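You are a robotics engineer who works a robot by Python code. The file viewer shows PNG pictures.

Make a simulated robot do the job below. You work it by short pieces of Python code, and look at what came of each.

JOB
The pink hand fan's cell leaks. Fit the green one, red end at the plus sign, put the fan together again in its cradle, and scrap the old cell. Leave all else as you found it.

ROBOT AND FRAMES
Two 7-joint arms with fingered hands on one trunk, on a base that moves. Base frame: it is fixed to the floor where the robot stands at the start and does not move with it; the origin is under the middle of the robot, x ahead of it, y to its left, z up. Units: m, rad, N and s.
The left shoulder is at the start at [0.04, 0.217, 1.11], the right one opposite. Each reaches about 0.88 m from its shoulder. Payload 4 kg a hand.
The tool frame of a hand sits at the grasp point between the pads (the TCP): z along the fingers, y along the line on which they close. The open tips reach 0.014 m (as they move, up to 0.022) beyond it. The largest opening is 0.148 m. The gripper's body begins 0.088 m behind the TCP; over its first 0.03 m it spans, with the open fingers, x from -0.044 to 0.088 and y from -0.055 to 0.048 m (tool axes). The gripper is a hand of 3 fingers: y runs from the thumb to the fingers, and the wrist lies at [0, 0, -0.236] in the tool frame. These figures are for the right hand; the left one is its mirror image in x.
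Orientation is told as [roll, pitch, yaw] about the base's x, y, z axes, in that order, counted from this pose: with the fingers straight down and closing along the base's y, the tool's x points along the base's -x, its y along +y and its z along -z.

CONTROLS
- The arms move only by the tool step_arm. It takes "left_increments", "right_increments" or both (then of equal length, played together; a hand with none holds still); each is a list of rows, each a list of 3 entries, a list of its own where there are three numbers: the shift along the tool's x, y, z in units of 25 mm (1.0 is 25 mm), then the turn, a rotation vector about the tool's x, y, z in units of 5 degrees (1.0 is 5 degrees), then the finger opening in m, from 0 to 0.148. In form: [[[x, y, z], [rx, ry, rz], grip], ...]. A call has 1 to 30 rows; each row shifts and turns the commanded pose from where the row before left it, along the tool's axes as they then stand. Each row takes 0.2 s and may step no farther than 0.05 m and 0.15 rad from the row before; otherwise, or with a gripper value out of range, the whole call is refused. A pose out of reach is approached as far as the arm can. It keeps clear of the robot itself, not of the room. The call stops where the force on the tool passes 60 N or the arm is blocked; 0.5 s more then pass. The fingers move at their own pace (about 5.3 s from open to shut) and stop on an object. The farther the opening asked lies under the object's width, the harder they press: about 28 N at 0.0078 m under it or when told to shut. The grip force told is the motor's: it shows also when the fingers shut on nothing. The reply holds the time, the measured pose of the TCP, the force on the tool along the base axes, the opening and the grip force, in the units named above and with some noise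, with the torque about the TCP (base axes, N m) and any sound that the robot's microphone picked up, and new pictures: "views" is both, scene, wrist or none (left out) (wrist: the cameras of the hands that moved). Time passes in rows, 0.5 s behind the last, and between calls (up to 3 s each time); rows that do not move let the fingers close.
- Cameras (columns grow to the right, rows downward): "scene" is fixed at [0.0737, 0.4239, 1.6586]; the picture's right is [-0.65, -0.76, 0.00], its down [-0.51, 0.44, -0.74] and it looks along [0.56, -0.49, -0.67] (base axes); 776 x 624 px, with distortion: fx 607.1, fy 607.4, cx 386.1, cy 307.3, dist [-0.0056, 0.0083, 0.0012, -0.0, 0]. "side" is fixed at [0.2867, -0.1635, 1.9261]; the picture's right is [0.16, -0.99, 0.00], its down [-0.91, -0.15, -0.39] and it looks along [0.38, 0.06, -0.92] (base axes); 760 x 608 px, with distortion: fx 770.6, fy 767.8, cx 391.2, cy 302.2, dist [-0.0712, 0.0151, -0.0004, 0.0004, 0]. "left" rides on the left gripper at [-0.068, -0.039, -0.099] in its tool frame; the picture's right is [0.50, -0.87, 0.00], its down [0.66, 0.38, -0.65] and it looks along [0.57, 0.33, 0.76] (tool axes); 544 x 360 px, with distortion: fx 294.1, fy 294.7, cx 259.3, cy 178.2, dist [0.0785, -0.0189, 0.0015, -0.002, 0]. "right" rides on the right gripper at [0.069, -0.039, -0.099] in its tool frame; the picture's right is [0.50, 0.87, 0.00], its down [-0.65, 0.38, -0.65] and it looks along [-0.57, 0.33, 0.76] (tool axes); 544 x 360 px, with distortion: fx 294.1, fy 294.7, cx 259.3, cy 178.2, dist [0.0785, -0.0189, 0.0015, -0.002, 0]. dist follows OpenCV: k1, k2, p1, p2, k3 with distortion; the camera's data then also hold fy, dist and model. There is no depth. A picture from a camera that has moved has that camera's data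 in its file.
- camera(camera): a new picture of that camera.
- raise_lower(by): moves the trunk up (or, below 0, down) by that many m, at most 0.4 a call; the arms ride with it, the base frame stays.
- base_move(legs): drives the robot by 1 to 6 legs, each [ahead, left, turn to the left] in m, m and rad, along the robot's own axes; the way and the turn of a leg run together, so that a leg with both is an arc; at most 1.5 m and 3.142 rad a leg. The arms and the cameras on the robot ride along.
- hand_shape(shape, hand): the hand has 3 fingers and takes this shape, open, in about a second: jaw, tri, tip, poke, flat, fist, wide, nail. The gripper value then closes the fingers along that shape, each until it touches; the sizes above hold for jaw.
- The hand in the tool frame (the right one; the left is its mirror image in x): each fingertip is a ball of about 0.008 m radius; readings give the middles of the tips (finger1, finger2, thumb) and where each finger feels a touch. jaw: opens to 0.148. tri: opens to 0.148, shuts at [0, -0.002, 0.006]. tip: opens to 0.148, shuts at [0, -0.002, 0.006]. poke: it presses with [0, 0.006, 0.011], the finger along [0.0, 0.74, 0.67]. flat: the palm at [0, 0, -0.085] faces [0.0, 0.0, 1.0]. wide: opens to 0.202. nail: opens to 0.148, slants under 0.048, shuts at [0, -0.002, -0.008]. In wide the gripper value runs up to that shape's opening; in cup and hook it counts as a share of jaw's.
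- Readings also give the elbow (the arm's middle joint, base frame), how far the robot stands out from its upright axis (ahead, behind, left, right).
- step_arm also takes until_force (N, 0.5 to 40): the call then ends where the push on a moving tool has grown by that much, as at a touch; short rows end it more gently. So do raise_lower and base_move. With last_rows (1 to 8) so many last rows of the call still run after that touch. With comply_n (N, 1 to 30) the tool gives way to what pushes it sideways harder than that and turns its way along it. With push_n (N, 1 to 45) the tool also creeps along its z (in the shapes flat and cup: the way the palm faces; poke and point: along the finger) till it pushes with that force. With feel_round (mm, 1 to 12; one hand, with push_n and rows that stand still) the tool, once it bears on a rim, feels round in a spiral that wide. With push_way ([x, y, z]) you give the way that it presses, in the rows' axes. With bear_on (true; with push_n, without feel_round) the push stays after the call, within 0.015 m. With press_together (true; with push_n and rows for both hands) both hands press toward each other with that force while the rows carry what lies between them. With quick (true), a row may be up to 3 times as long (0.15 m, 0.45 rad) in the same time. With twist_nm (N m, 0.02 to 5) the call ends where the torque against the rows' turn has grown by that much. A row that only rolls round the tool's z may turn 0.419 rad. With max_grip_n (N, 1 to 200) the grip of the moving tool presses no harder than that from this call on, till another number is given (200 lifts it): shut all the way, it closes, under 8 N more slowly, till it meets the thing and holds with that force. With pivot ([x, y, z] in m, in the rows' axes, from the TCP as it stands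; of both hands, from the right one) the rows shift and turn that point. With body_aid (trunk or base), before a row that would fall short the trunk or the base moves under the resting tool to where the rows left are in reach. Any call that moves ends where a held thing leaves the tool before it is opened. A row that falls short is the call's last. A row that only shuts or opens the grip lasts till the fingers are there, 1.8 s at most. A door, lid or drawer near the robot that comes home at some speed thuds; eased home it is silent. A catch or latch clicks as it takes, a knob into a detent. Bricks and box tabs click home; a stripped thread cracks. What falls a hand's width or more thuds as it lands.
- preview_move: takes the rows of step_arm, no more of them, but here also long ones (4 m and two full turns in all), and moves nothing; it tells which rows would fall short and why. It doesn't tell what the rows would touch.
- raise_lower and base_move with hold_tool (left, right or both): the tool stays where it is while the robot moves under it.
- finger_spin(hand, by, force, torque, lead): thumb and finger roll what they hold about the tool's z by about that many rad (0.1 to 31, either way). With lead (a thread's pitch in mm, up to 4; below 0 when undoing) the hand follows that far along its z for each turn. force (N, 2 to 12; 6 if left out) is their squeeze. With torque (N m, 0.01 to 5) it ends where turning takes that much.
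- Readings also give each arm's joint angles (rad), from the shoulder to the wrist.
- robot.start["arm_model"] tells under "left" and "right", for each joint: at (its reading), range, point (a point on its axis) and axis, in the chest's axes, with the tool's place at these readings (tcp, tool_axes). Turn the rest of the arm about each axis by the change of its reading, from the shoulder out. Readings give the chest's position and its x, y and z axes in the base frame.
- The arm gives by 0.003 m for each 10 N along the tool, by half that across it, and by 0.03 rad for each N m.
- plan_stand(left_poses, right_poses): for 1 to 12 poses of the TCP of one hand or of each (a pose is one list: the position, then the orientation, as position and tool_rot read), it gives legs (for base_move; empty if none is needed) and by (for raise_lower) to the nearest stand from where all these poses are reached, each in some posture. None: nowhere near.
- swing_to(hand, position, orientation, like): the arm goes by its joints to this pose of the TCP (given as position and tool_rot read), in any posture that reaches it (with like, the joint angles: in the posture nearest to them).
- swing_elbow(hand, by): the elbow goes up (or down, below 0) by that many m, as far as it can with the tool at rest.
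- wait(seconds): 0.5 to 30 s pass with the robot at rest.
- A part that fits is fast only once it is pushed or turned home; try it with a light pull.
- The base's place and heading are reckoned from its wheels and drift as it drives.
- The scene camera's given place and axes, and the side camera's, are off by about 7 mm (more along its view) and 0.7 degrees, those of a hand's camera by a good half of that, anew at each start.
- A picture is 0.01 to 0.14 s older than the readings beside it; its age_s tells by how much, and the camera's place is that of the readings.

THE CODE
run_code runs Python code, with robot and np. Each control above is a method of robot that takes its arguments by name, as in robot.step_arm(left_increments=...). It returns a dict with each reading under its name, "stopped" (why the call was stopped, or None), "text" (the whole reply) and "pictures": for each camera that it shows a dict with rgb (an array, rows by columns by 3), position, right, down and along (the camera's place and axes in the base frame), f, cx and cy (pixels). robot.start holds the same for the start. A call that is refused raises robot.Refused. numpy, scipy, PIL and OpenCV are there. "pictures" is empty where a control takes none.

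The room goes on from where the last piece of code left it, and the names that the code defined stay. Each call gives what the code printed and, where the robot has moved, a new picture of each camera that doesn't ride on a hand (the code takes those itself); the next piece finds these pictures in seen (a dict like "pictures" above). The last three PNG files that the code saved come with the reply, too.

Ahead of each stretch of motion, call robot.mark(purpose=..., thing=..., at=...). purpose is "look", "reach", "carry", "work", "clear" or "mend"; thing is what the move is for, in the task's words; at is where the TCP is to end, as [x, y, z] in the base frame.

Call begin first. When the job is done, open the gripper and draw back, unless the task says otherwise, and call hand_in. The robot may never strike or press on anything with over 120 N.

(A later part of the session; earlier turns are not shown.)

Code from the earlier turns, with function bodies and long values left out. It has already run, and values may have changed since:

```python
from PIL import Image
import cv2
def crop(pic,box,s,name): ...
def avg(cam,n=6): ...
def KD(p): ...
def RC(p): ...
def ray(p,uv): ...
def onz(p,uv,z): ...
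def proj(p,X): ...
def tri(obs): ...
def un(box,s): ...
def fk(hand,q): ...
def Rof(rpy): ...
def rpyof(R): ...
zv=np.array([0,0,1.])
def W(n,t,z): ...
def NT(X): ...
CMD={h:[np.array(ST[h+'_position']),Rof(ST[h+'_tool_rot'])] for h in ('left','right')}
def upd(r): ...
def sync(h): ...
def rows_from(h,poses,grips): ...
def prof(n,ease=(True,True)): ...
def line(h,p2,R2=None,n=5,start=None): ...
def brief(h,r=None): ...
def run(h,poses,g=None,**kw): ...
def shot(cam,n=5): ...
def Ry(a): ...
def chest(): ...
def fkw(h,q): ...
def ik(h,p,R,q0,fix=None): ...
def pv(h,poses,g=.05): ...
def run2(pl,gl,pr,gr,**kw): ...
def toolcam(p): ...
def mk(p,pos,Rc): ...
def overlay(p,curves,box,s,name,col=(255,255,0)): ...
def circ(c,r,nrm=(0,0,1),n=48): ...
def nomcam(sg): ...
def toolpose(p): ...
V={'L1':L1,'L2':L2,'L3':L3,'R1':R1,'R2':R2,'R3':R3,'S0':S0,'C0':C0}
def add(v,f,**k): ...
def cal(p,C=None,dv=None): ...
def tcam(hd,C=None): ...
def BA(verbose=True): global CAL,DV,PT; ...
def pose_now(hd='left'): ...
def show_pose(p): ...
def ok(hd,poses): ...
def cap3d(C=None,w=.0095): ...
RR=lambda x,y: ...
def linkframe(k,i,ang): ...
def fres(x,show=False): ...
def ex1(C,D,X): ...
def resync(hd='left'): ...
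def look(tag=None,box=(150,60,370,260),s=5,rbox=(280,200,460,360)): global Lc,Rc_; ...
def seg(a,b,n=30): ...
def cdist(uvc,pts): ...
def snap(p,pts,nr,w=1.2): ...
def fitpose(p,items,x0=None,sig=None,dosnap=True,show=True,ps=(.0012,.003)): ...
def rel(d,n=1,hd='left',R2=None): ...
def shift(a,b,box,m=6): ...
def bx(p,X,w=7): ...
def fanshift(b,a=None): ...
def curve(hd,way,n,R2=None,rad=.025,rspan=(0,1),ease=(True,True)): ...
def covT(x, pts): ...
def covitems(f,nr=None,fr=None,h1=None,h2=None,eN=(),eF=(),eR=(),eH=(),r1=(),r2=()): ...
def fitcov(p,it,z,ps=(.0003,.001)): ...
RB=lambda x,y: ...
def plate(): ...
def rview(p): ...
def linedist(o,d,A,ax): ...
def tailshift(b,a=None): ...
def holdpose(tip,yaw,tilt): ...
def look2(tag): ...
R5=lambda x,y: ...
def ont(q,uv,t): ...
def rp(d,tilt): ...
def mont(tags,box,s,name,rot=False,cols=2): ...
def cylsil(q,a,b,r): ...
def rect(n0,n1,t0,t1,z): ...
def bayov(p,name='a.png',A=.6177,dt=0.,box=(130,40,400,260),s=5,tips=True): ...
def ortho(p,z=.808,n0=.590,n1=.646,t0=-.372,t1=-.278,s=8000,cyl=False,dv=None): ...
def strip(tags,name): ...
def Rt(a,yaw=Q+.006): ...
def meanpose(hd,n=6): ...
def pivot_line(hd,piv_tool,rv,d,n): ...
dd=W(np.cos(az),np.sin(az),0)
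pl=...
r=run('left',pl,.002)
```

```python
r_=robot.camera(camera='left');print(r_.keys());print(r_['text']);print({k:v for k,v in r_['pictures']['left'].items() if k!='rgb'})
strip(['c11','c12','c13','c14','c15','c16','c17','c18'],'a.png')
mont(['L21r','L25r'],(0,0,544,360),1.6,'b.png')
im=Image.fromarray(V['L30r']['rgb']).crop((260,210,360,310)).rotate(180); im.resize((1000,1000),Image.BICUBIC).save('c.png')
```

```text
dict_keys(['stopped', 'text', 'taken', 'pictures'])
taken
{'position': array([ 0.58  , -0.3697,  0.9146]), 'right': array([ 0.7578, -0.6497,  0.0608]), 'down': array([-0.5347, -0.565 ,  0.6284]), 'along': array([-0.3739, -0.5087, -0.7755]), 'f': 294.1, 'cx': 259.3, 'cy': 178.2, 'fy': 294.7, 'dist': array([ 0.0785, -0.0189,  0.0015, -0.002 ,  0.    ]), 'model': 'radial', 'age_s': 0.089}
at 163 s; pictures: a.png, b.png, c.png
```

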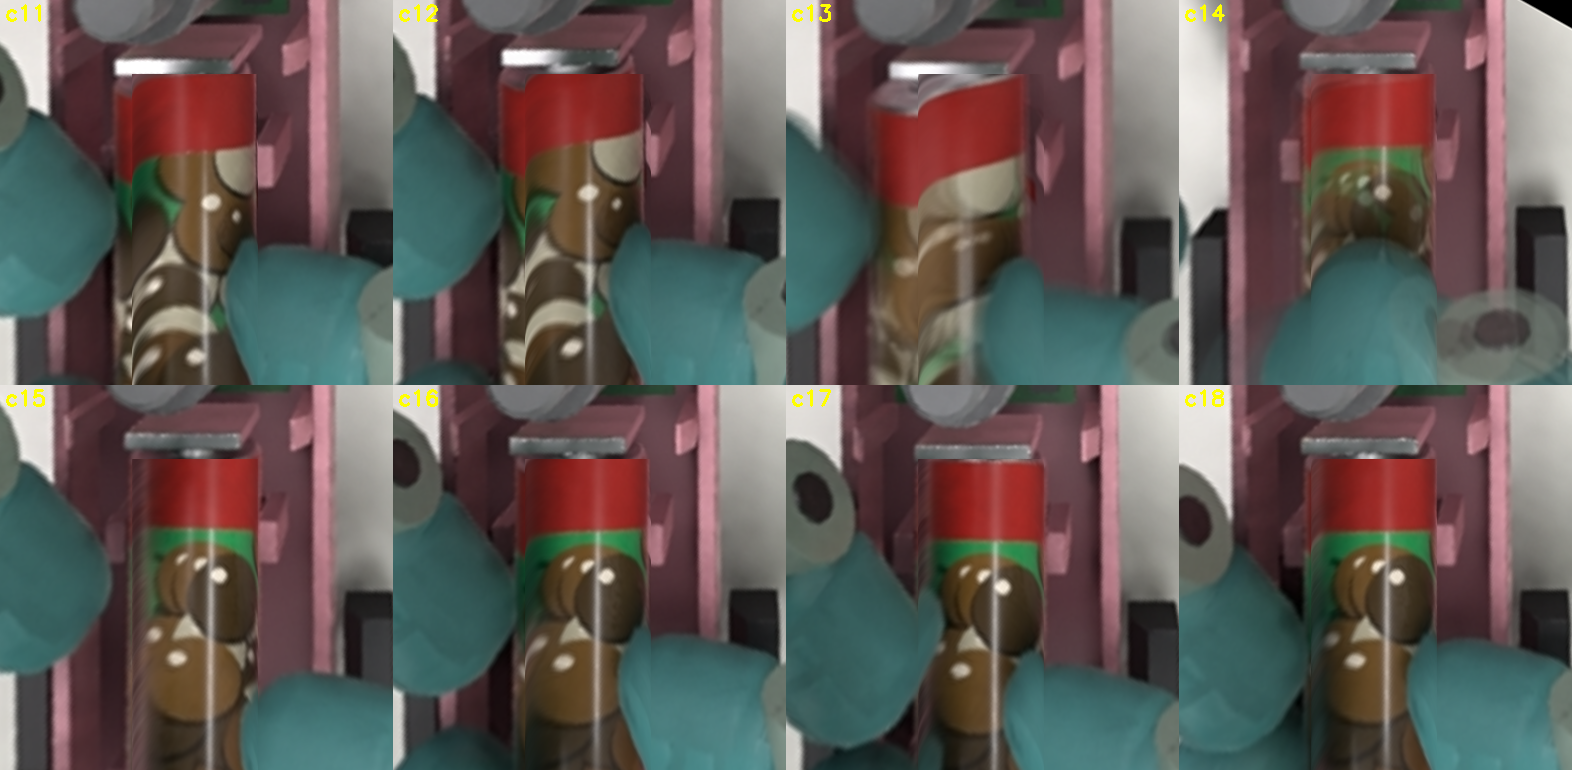

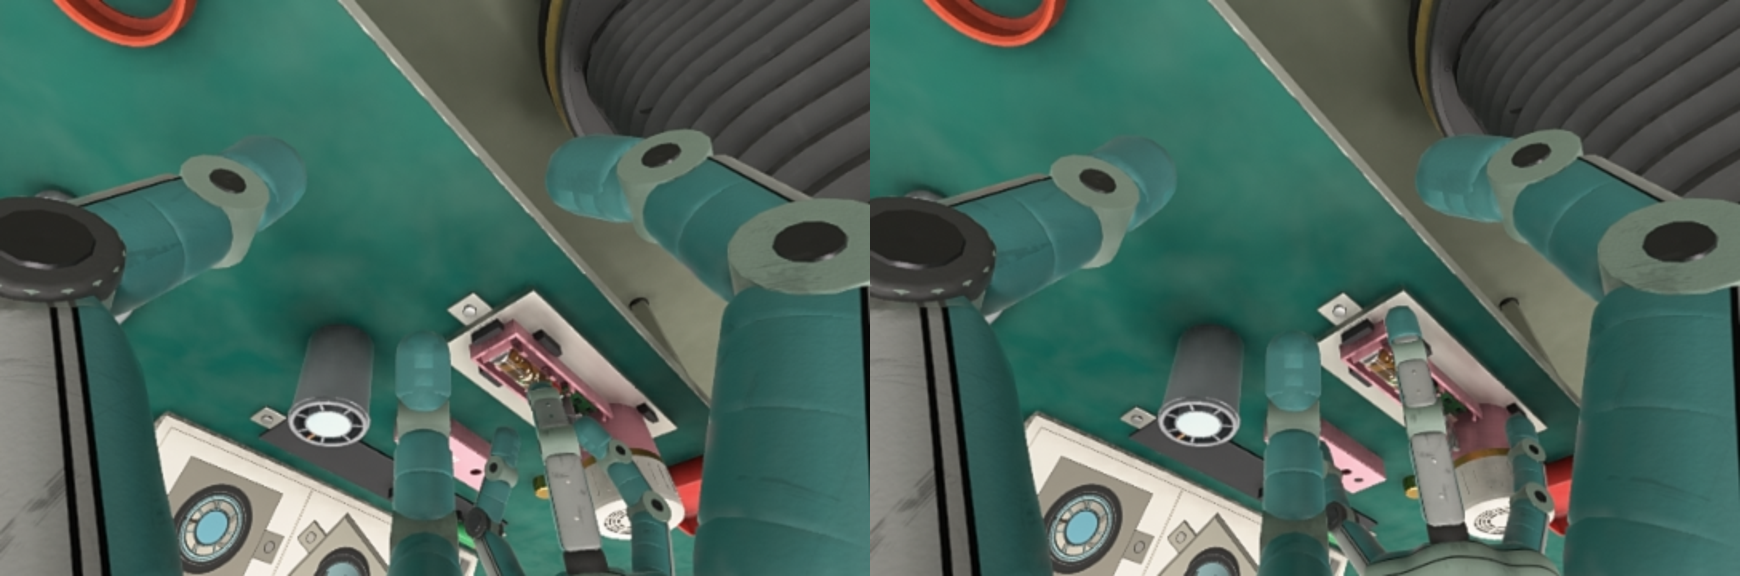

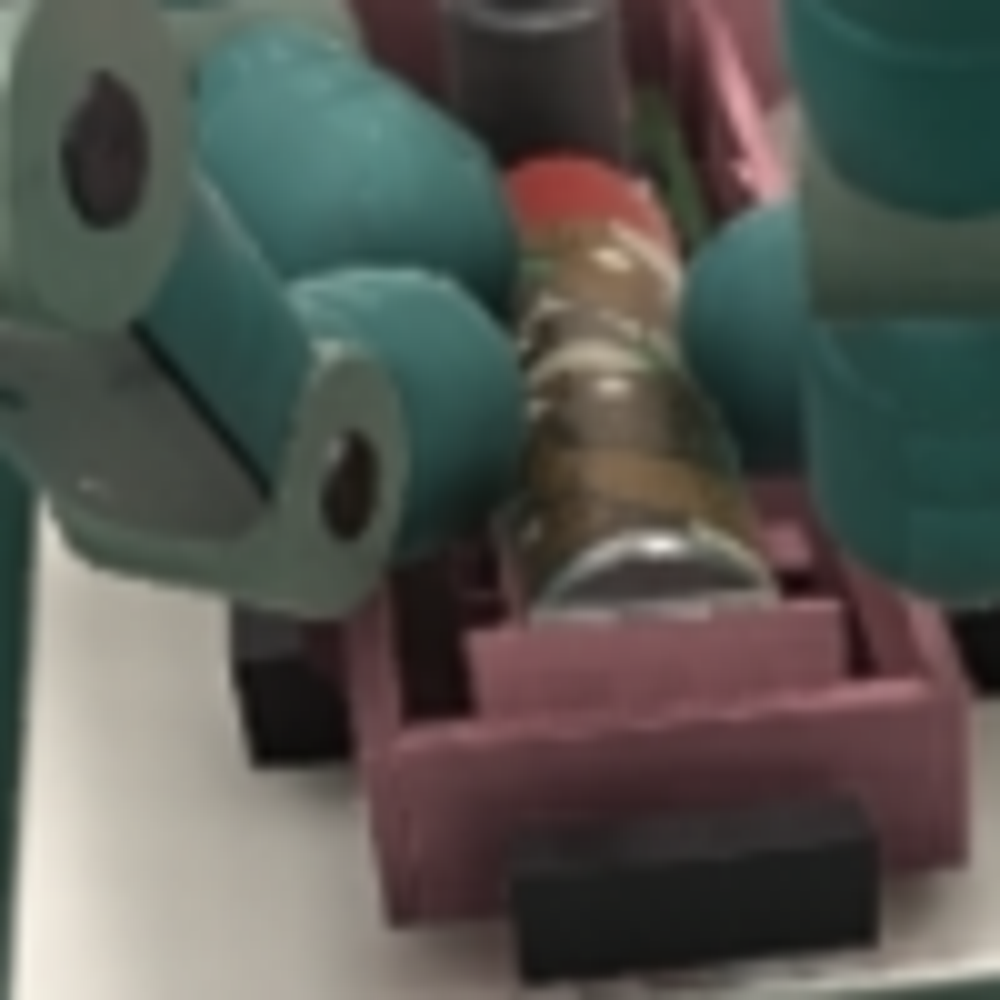

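```python
CMD['left']=meanpose('left');CMD['right']=meanpose('right')
CMD['left'][0]+=W(0,.0003,-.0008)
robot.mark(purpose='mend',thing='old cell',at=list(W(.6095,-.321,.802)))
pl=line('left',W(.6095,-.321,.8105),Rt(.05),6);pl+=line('left',W(.6095,-.321,.7995),None,4,start=pl[-1])
pr=pivot_line('right',[-.074,.044,.011],-np.cross(dd,zv)*.02,W(0,.0035,-.010),10)
r=run2(ok('left',pl),.030,ok('right',pr),.148,max_grip_n=40)
print(r['left_fingertips'])
look2('c20')
```

```text
left t 165.4 ntz [ 0.609  -0.3237  0.8021] cmd [ 0.6095 -0.321   0.7995] rot [0.045, -0.002, 1.387] F [0.1 0.5 3.3] M [ 0.02 -0.06  0.02] w 0.0296 gf 0.2 stop None
right t 165.4 ntz [ 0.6038 -0.4435  0.8039] cmd [ 0.6045 -0.4385  0.7993] rot [0.063, -0.14, 0.656] F [-2.6 -9.8 15.9] M [ 1.46 -0.23  0.08] w 0.1466 gf 0.0 stop None
    {'left_touch': [None, None, [0.0004, -0.0265, -0.0006]], 'right_touch': [None, [-0.0738, 0.047, 0.0117], None], "left joints allow a turn about the tool's z of": [4.189, -2.269], "right joints allow a turn about the tool's z of": [2.793, -1.571]}
[[-0.0199, 0.0103, -0.0083], [0.0196, 0.0104, -0.008], [0.0, -0.023, -0.0095]]
pose [ 0.6095 -0.3225  0.8013] [ 0.0448 -0.0036  1.5745] cmd [ 0.6095 -0.321   0.7995]
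tips [[-0.0199, 0.0103, -0.0083], [0.0196, 0.0104, -0.008], [0.0, -0.023, -0.0095]]
at 165 s; pictures: scene, side, a.png, b.png
```

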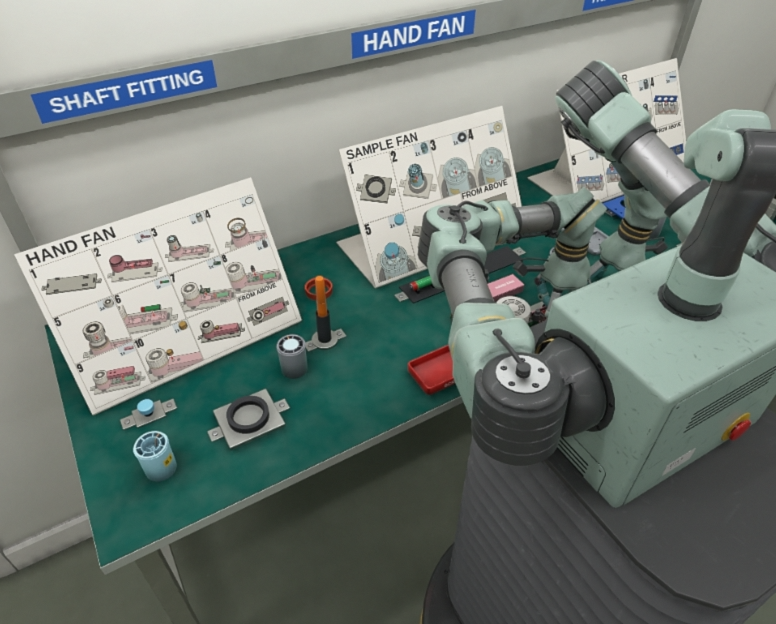

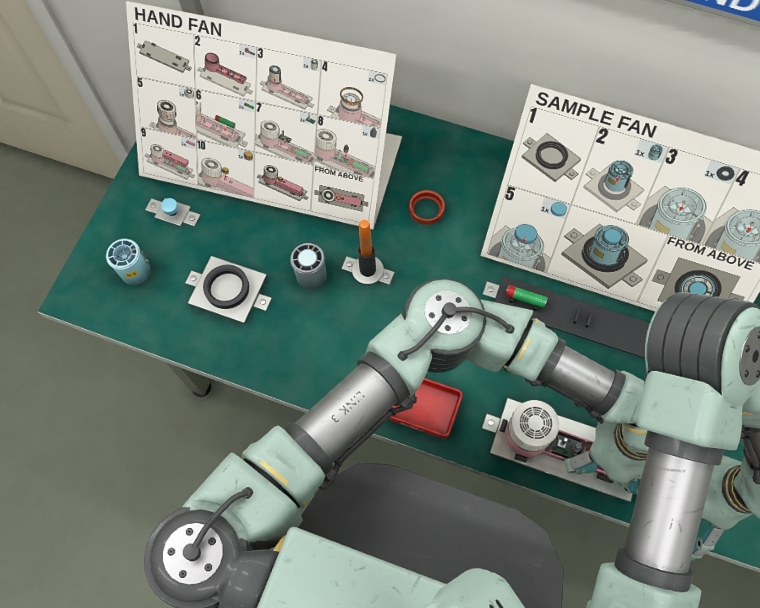

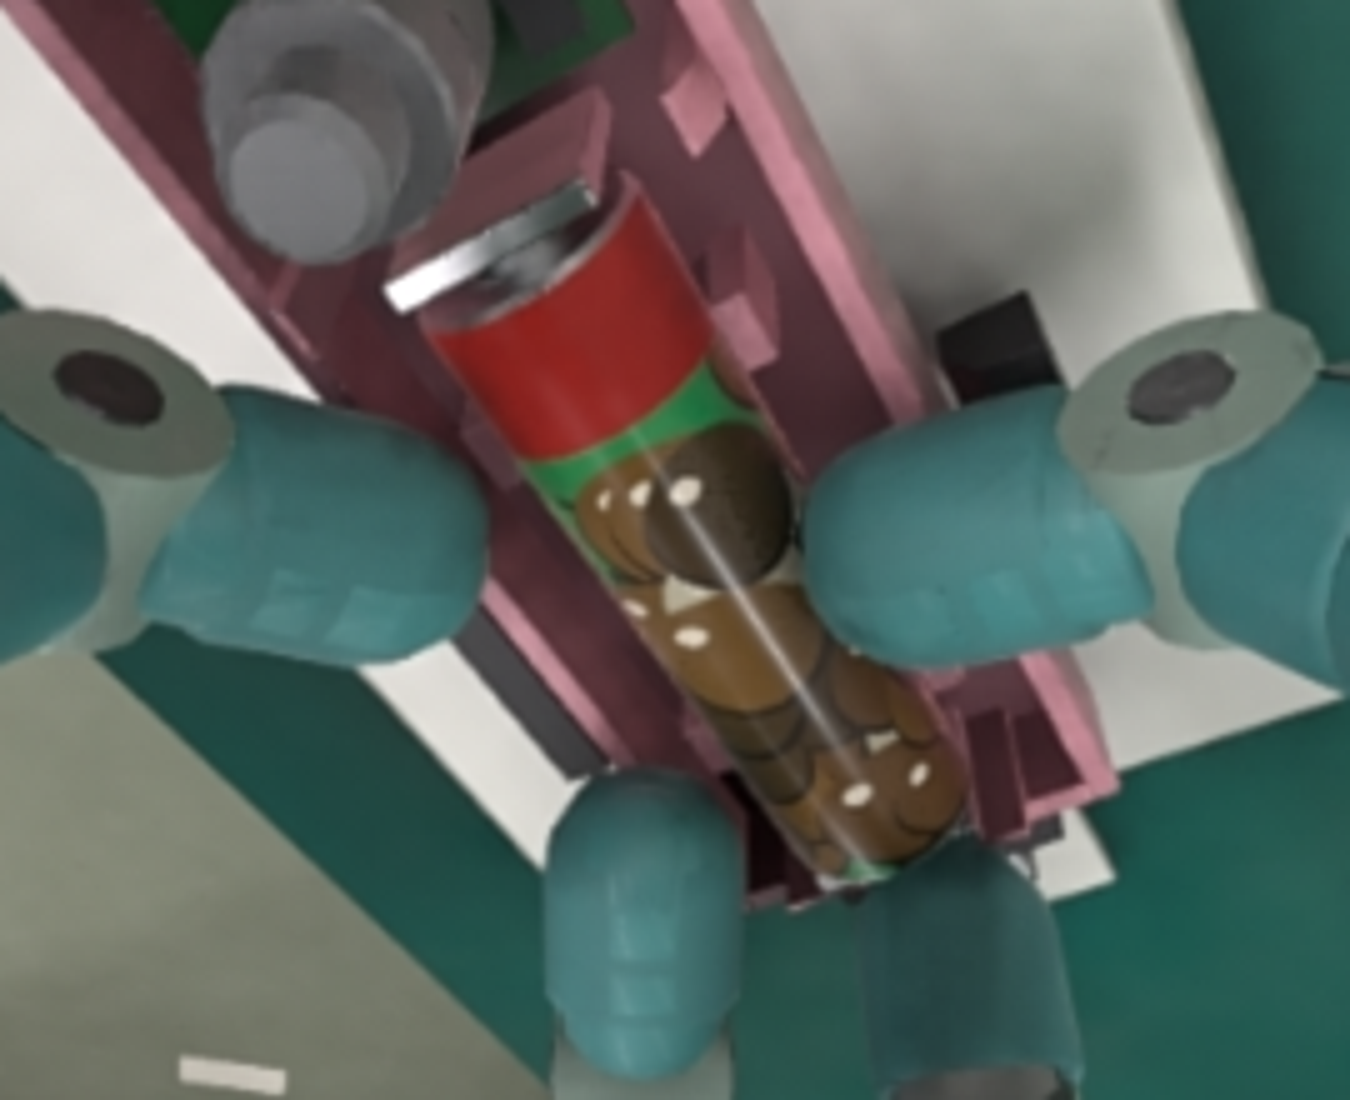

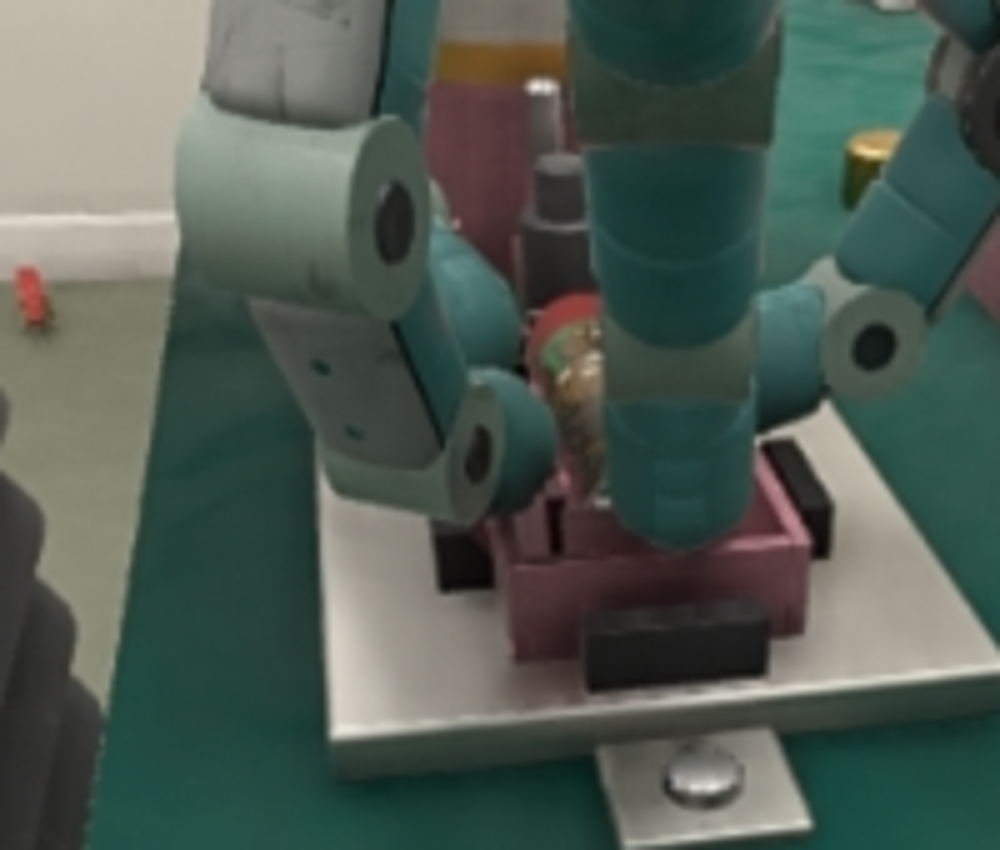

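```python
robot.mark(purpose='work',thing='old cell',at=list(W(.591,-.321,.816)))
r=run('left',line('left',W(.5915,-.3205,.8032),None,5),.030)
print(r['left_fingertips'],NT(r['right_contact_force']).round(1))
if not r['stopped'] and NT(r['left_contact_force'])[0]>14:
    r=run('left',line('left',W(.5908,-.3205,.8160),None,8),.030)
    print(r['left_fingertips'],NT(r['right_contact_force']).round(1))
look2('c21')
```

```text
left t 167.2 ntz [ 0.5996 -0.3222  0.8048] cmd [ 0.5915 -0.3205  0.8032] rot [0.034, 0.006, 1.388] F [18.8 -3.   3.3] M [ 0.01 -0.11 -0.07] w 0.0318 gf 0.0 stop None
    {'left_touch': [None, None, [-0.0011, -0.0256, 0.0021]], 'right_touch': [None, [-0.0746, 0.0448, 0.0109], None], "left joints allow a turn about the tool's z of": [4.363, -2.094]}
[[-0.0199, 0.0103, -0.0083], [0.0196, 0.0104, -0.008], [0.0002, -0.0296, -0.0049]] [ -4.2 -10.4  17.4]
left t 169.4 ntz [ 0.5904 -0.3219  0.8161] cmd [ 0.5908 -0.3205  0.816 ] rot [0.052, 0.002, 1.385] F [0.  0.5 0.3] M [-0.04 -0.02  0.  ] w 0.0284 gf 0.0 stop None
    {'right_touch': [None, [-0.0745, 0.0453, 0.011], None], "left joints allow a turn about the tool's z of": [4.363, -2.094], 'heard': 'pop'}
[[-0.0199, 0.0103, -0.0083], [0.0196, 0.0104, -0.008], [0.001, -0.0231, -0.0086]] [ -4.2 -10.9  15.8]
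pose [ 0.5901 -0.3203  0.8163] [ 0.0528 -0.0002  1.5742] cmd [ 0.5908 -0.3205  0.816 ]
tips [[-0.0199, 0.0103, -0.0083], [0.0196, 0.0104, -0.008], [0.001, -0.0231, -0.0086]]
at 171 s; pictures: scene, side, a.png, b.png
```

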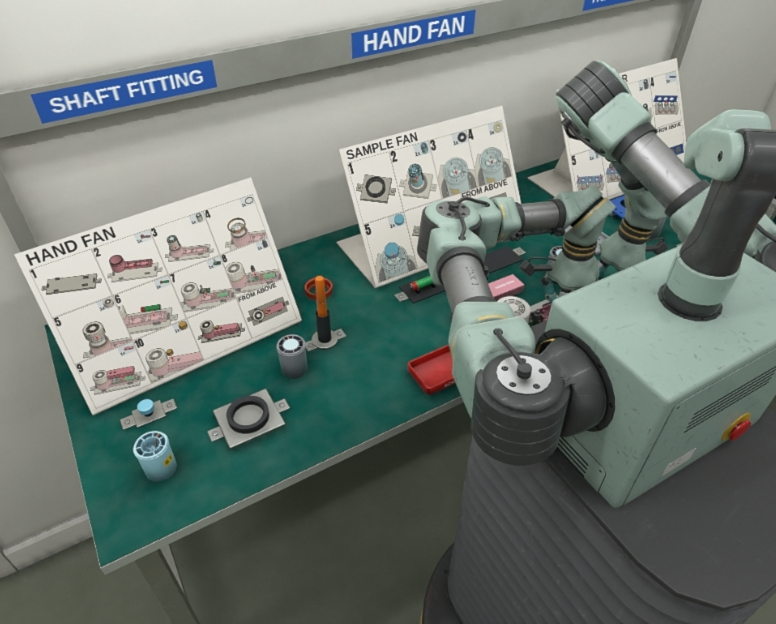

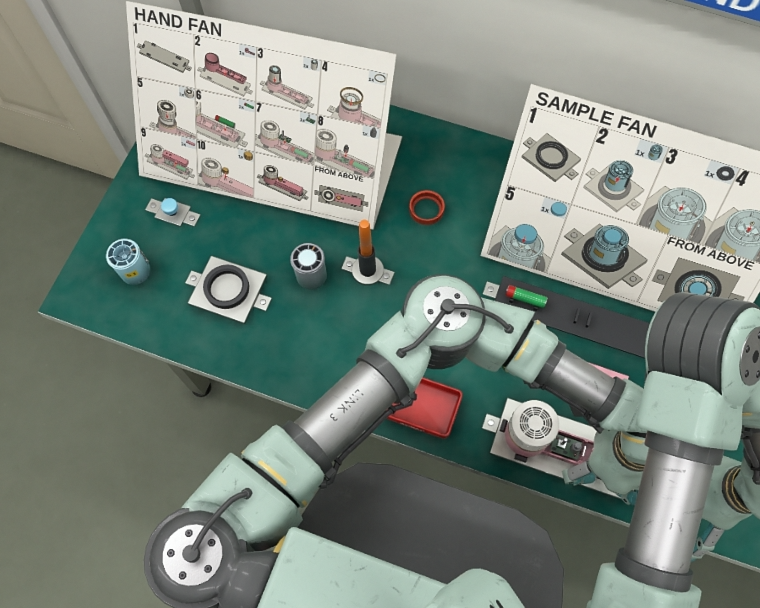

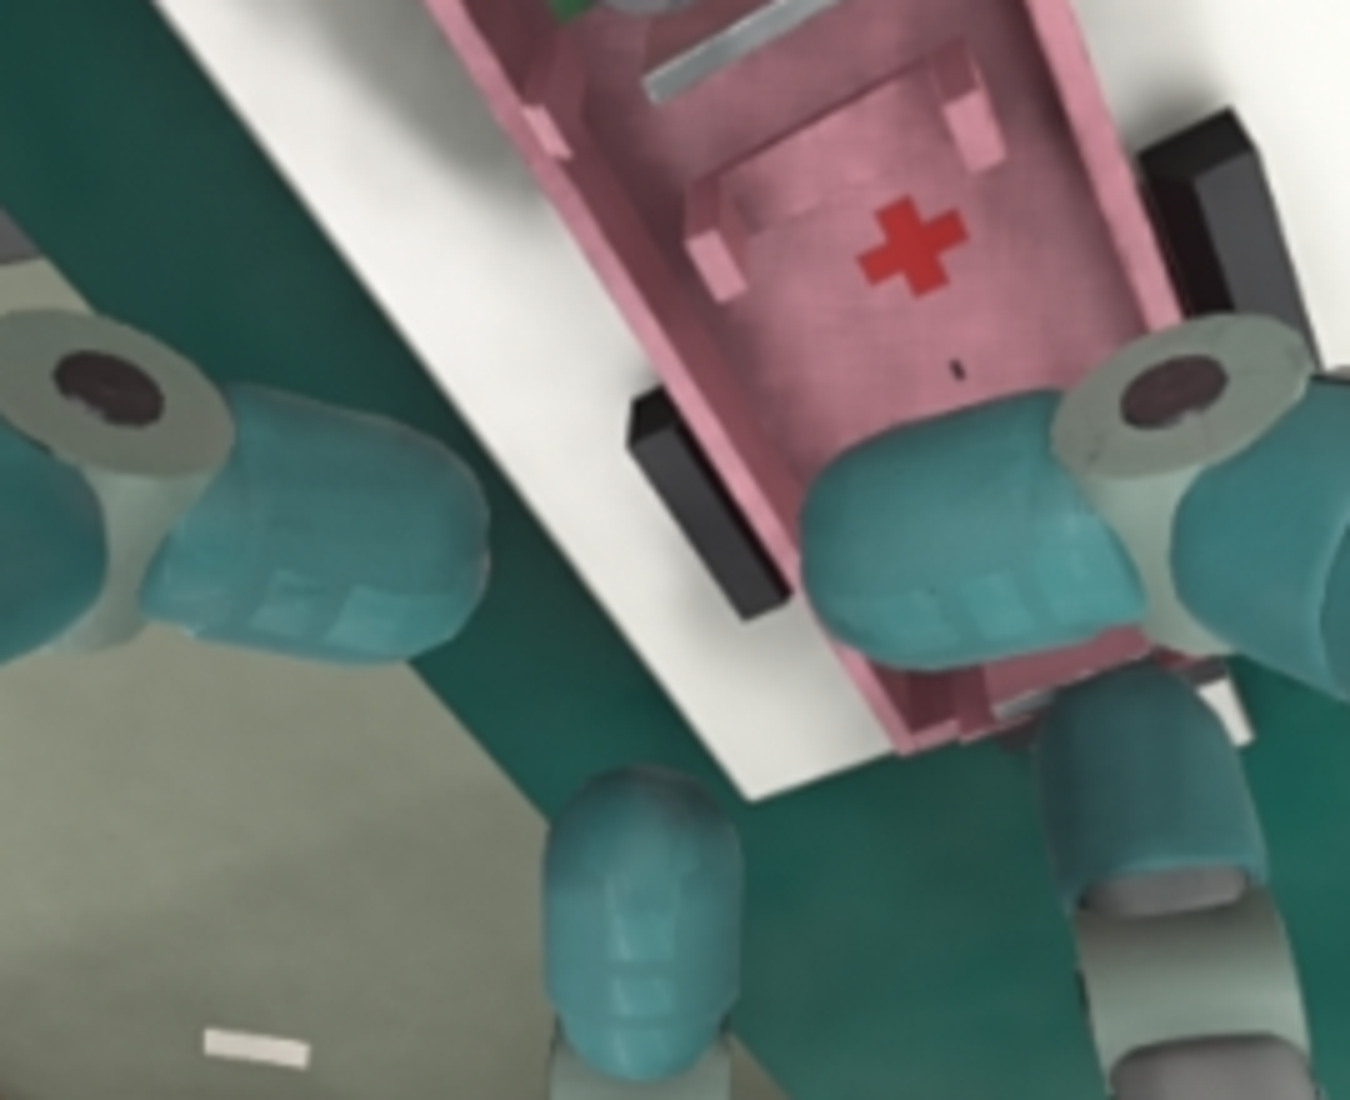

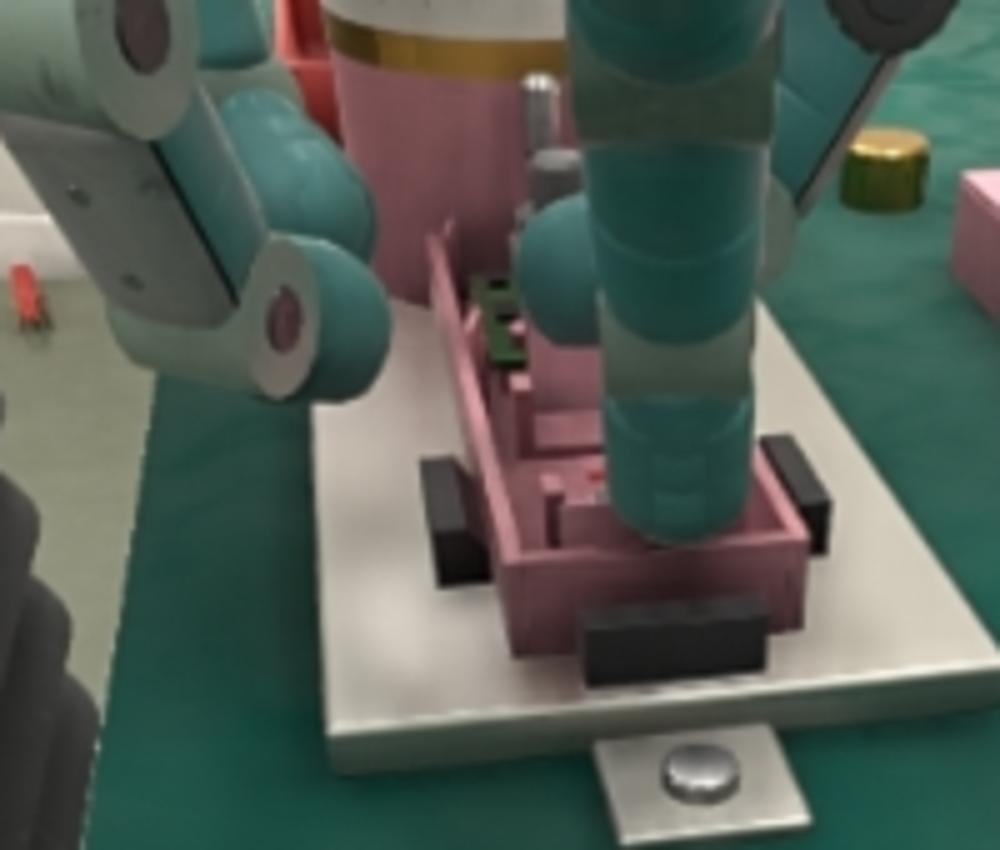

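```python
crop(Lc,(0,0,544,360),2.5,'a.png');im=Image.fromarray(Rc_['rgb']).rotate(180); im.resize((1360,900),Image.BICUBIC).save('b.png')
S=shot('side',5);Sc=shot('scene',5)
crop(Sc,(0,0,776,624),2,'c.png')
```

```text
at 174 s; pictures: a.png, b.png, c.png
```

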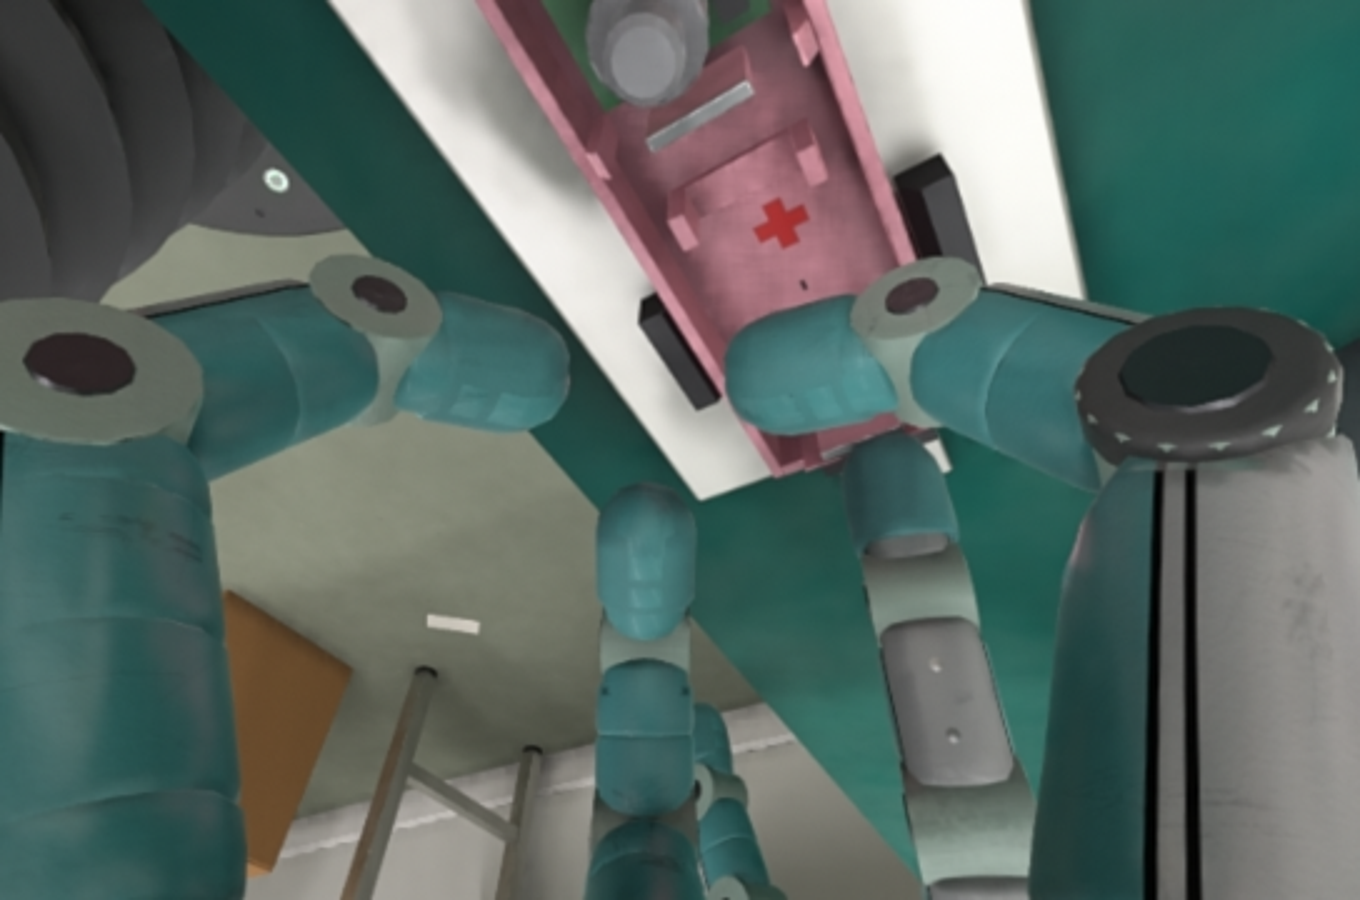

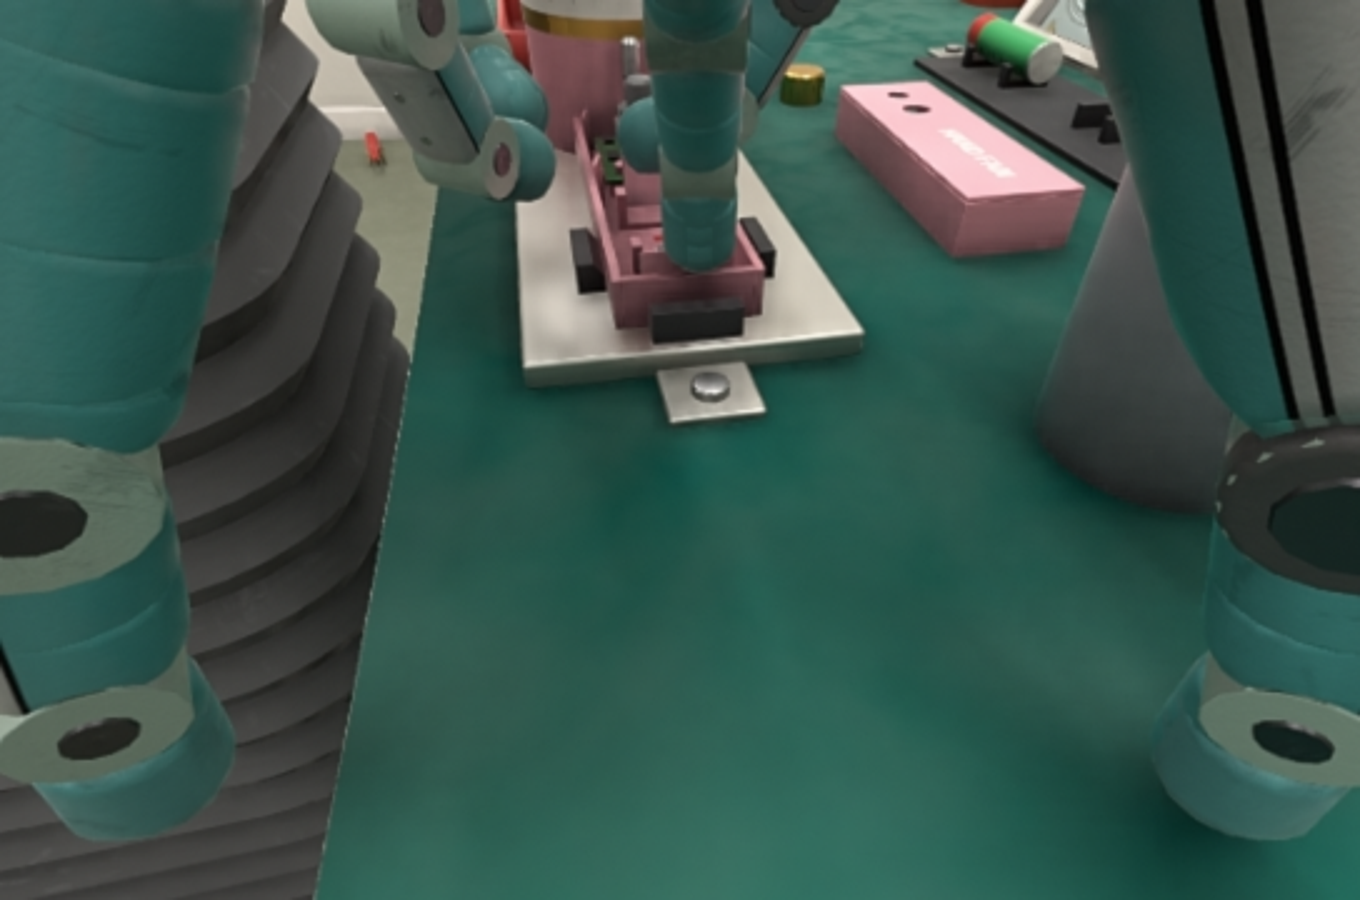

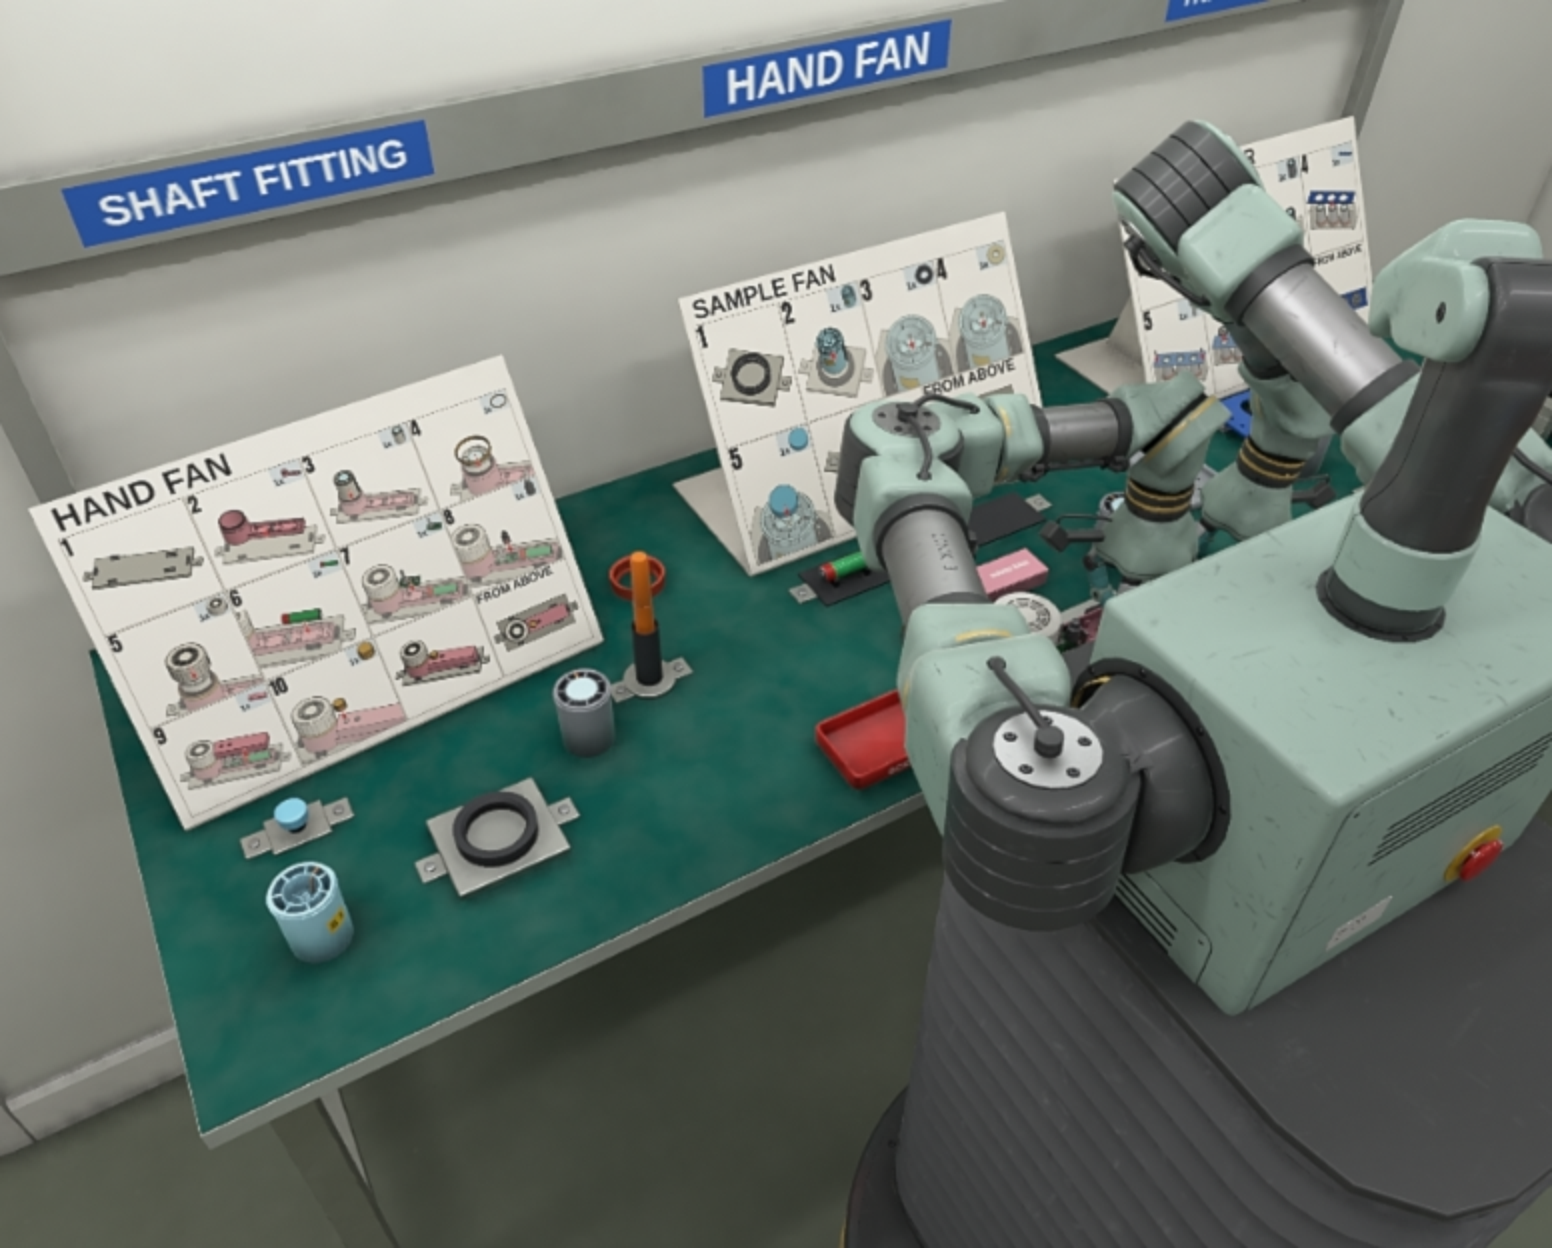

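```python
prev={'left':Lc,'right':Rc_,'side':S,'scene':Sc}
now={c:shot(c,3) for c in prev}
def diffs(a,b,th=28):
    A=cv2.GaussianBlur(a['rgb'].astype(np.float32),(0,0),1);B=cv2.GaussianBlur(b['rgb'].astype(np.float32),(0,0),1)
    D=np.abs(A-B).max(2);n,l,st,ce=cv2.connectedComponentsWithStats((D>th).astype(np.uint8))
    return [(tuple(ce[i].round()),int(st[i,4]),int(D[l==i].max())) for i in range(1,n)]
for c in prev: print(c,diffs(prev[c],now[c],18)[:20])
r=upd(robot.wait(seconds=.5));print(r['time'],r.get('heard'))
crop(now['left'],(0,0,544,360),2.5,'a.png');crop(now['side'],(0,0,760,608),2,'b.png')
```

```text
left [((np.float64(134.0), np.float64(3.0)), 10, 19), ((np.float64(324.0), np.float64(4.0)), 28, 27), ((np.float64(419.0), np.float64(45.0)), 263, 30), ((np.float64(283.0), np.float64(12.0)), 9, 22), ((np.float64(318.0), np.float64(18.0)), 42, 38), ((np.float64(151.0), np.float64(26.0)), 42, 21), ((np.float64(337.0), np.float64(43.0)), 137, 38), ((np.float64(238.0), np.float64(27.0)), 16, 26), ((np.float64(341.0), np.float64(29.0)), 5, 20), ((np.float64(213.0), np.float64(36.0)), 20, 24), ((np.float64(344.0), np.float64(39.0)), 4, 21), ((np.float64(168.0), np.float64(49.0)), 25, 22), ((np.float64(350.0), np.float64(56.0)), 4, 19), ((np.float64(178.0), np.float64(62.0)), 8, 20), ((np.float64(386.0), np.float64(86.0)), 154, 39), ((np.float64(230.0), np.float64(64.0)), 1, 18), ((np.float64(186.0), np.float64(73.0)), 7, 19), ((np.float64(354.0), np.float64(70.0)), 1, 18), ((np.float64(350.0), np.float64(79.0)), 8, 20), ((np.float64(362.0), np.float64(92.0)), 66, 40)]
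right [((np.float64(257.0), np.float64(192.0)), 99, 44), ((np.float64(242.0), np.float64(205.0)), 66, 41), ((np.float64(261.0), np.float64(200.0)), 48, 41), ((np.float64(278.0), np.float64(199.0)), 4, 19), ((np.float64(256.0), np.float64(210.0)), 4, 22), ((np.float64(264.0), np.float64(212.0)), 12, 24), ((np.float64(278.0), np.float64(211.0)), 4, 19), ((np.float64(316.0), np.float64(214.0)), 100, 39), ((np.float64(284.0), np.float64(217.0)), 6, 22), ((np.float64(383.0), np.float64(221.0)), 15, 23), ((np.float64(235.0), np.float64(257.0)), 640, 54), ((np.float64(265.0), np.float64(222.0)), 116, 47), ((np.float64(242.0), np.float64(232.0)), 15, 34), ((np.float64(390.0), np.float64(241.0)), 20, 25), ((np.float64(309.0), np.float64(243.0)), 52, 45), ((np.float64(298.0), np.float64(246.0)), 9, 29), ((np.float64(236.0), np.float64(248.0)), 8, 32), ((np.float64(288.0), np.float64(249.0)), 22, 34), ((np.float64(240.0), np.float64(251.0)), 3, 22), ((np.float64(250.0), np.float64(250.0)), 7, 26)]
side []
scene []
174.6 None
at 175 s; pictures: scene, side, a.png, b.png
```

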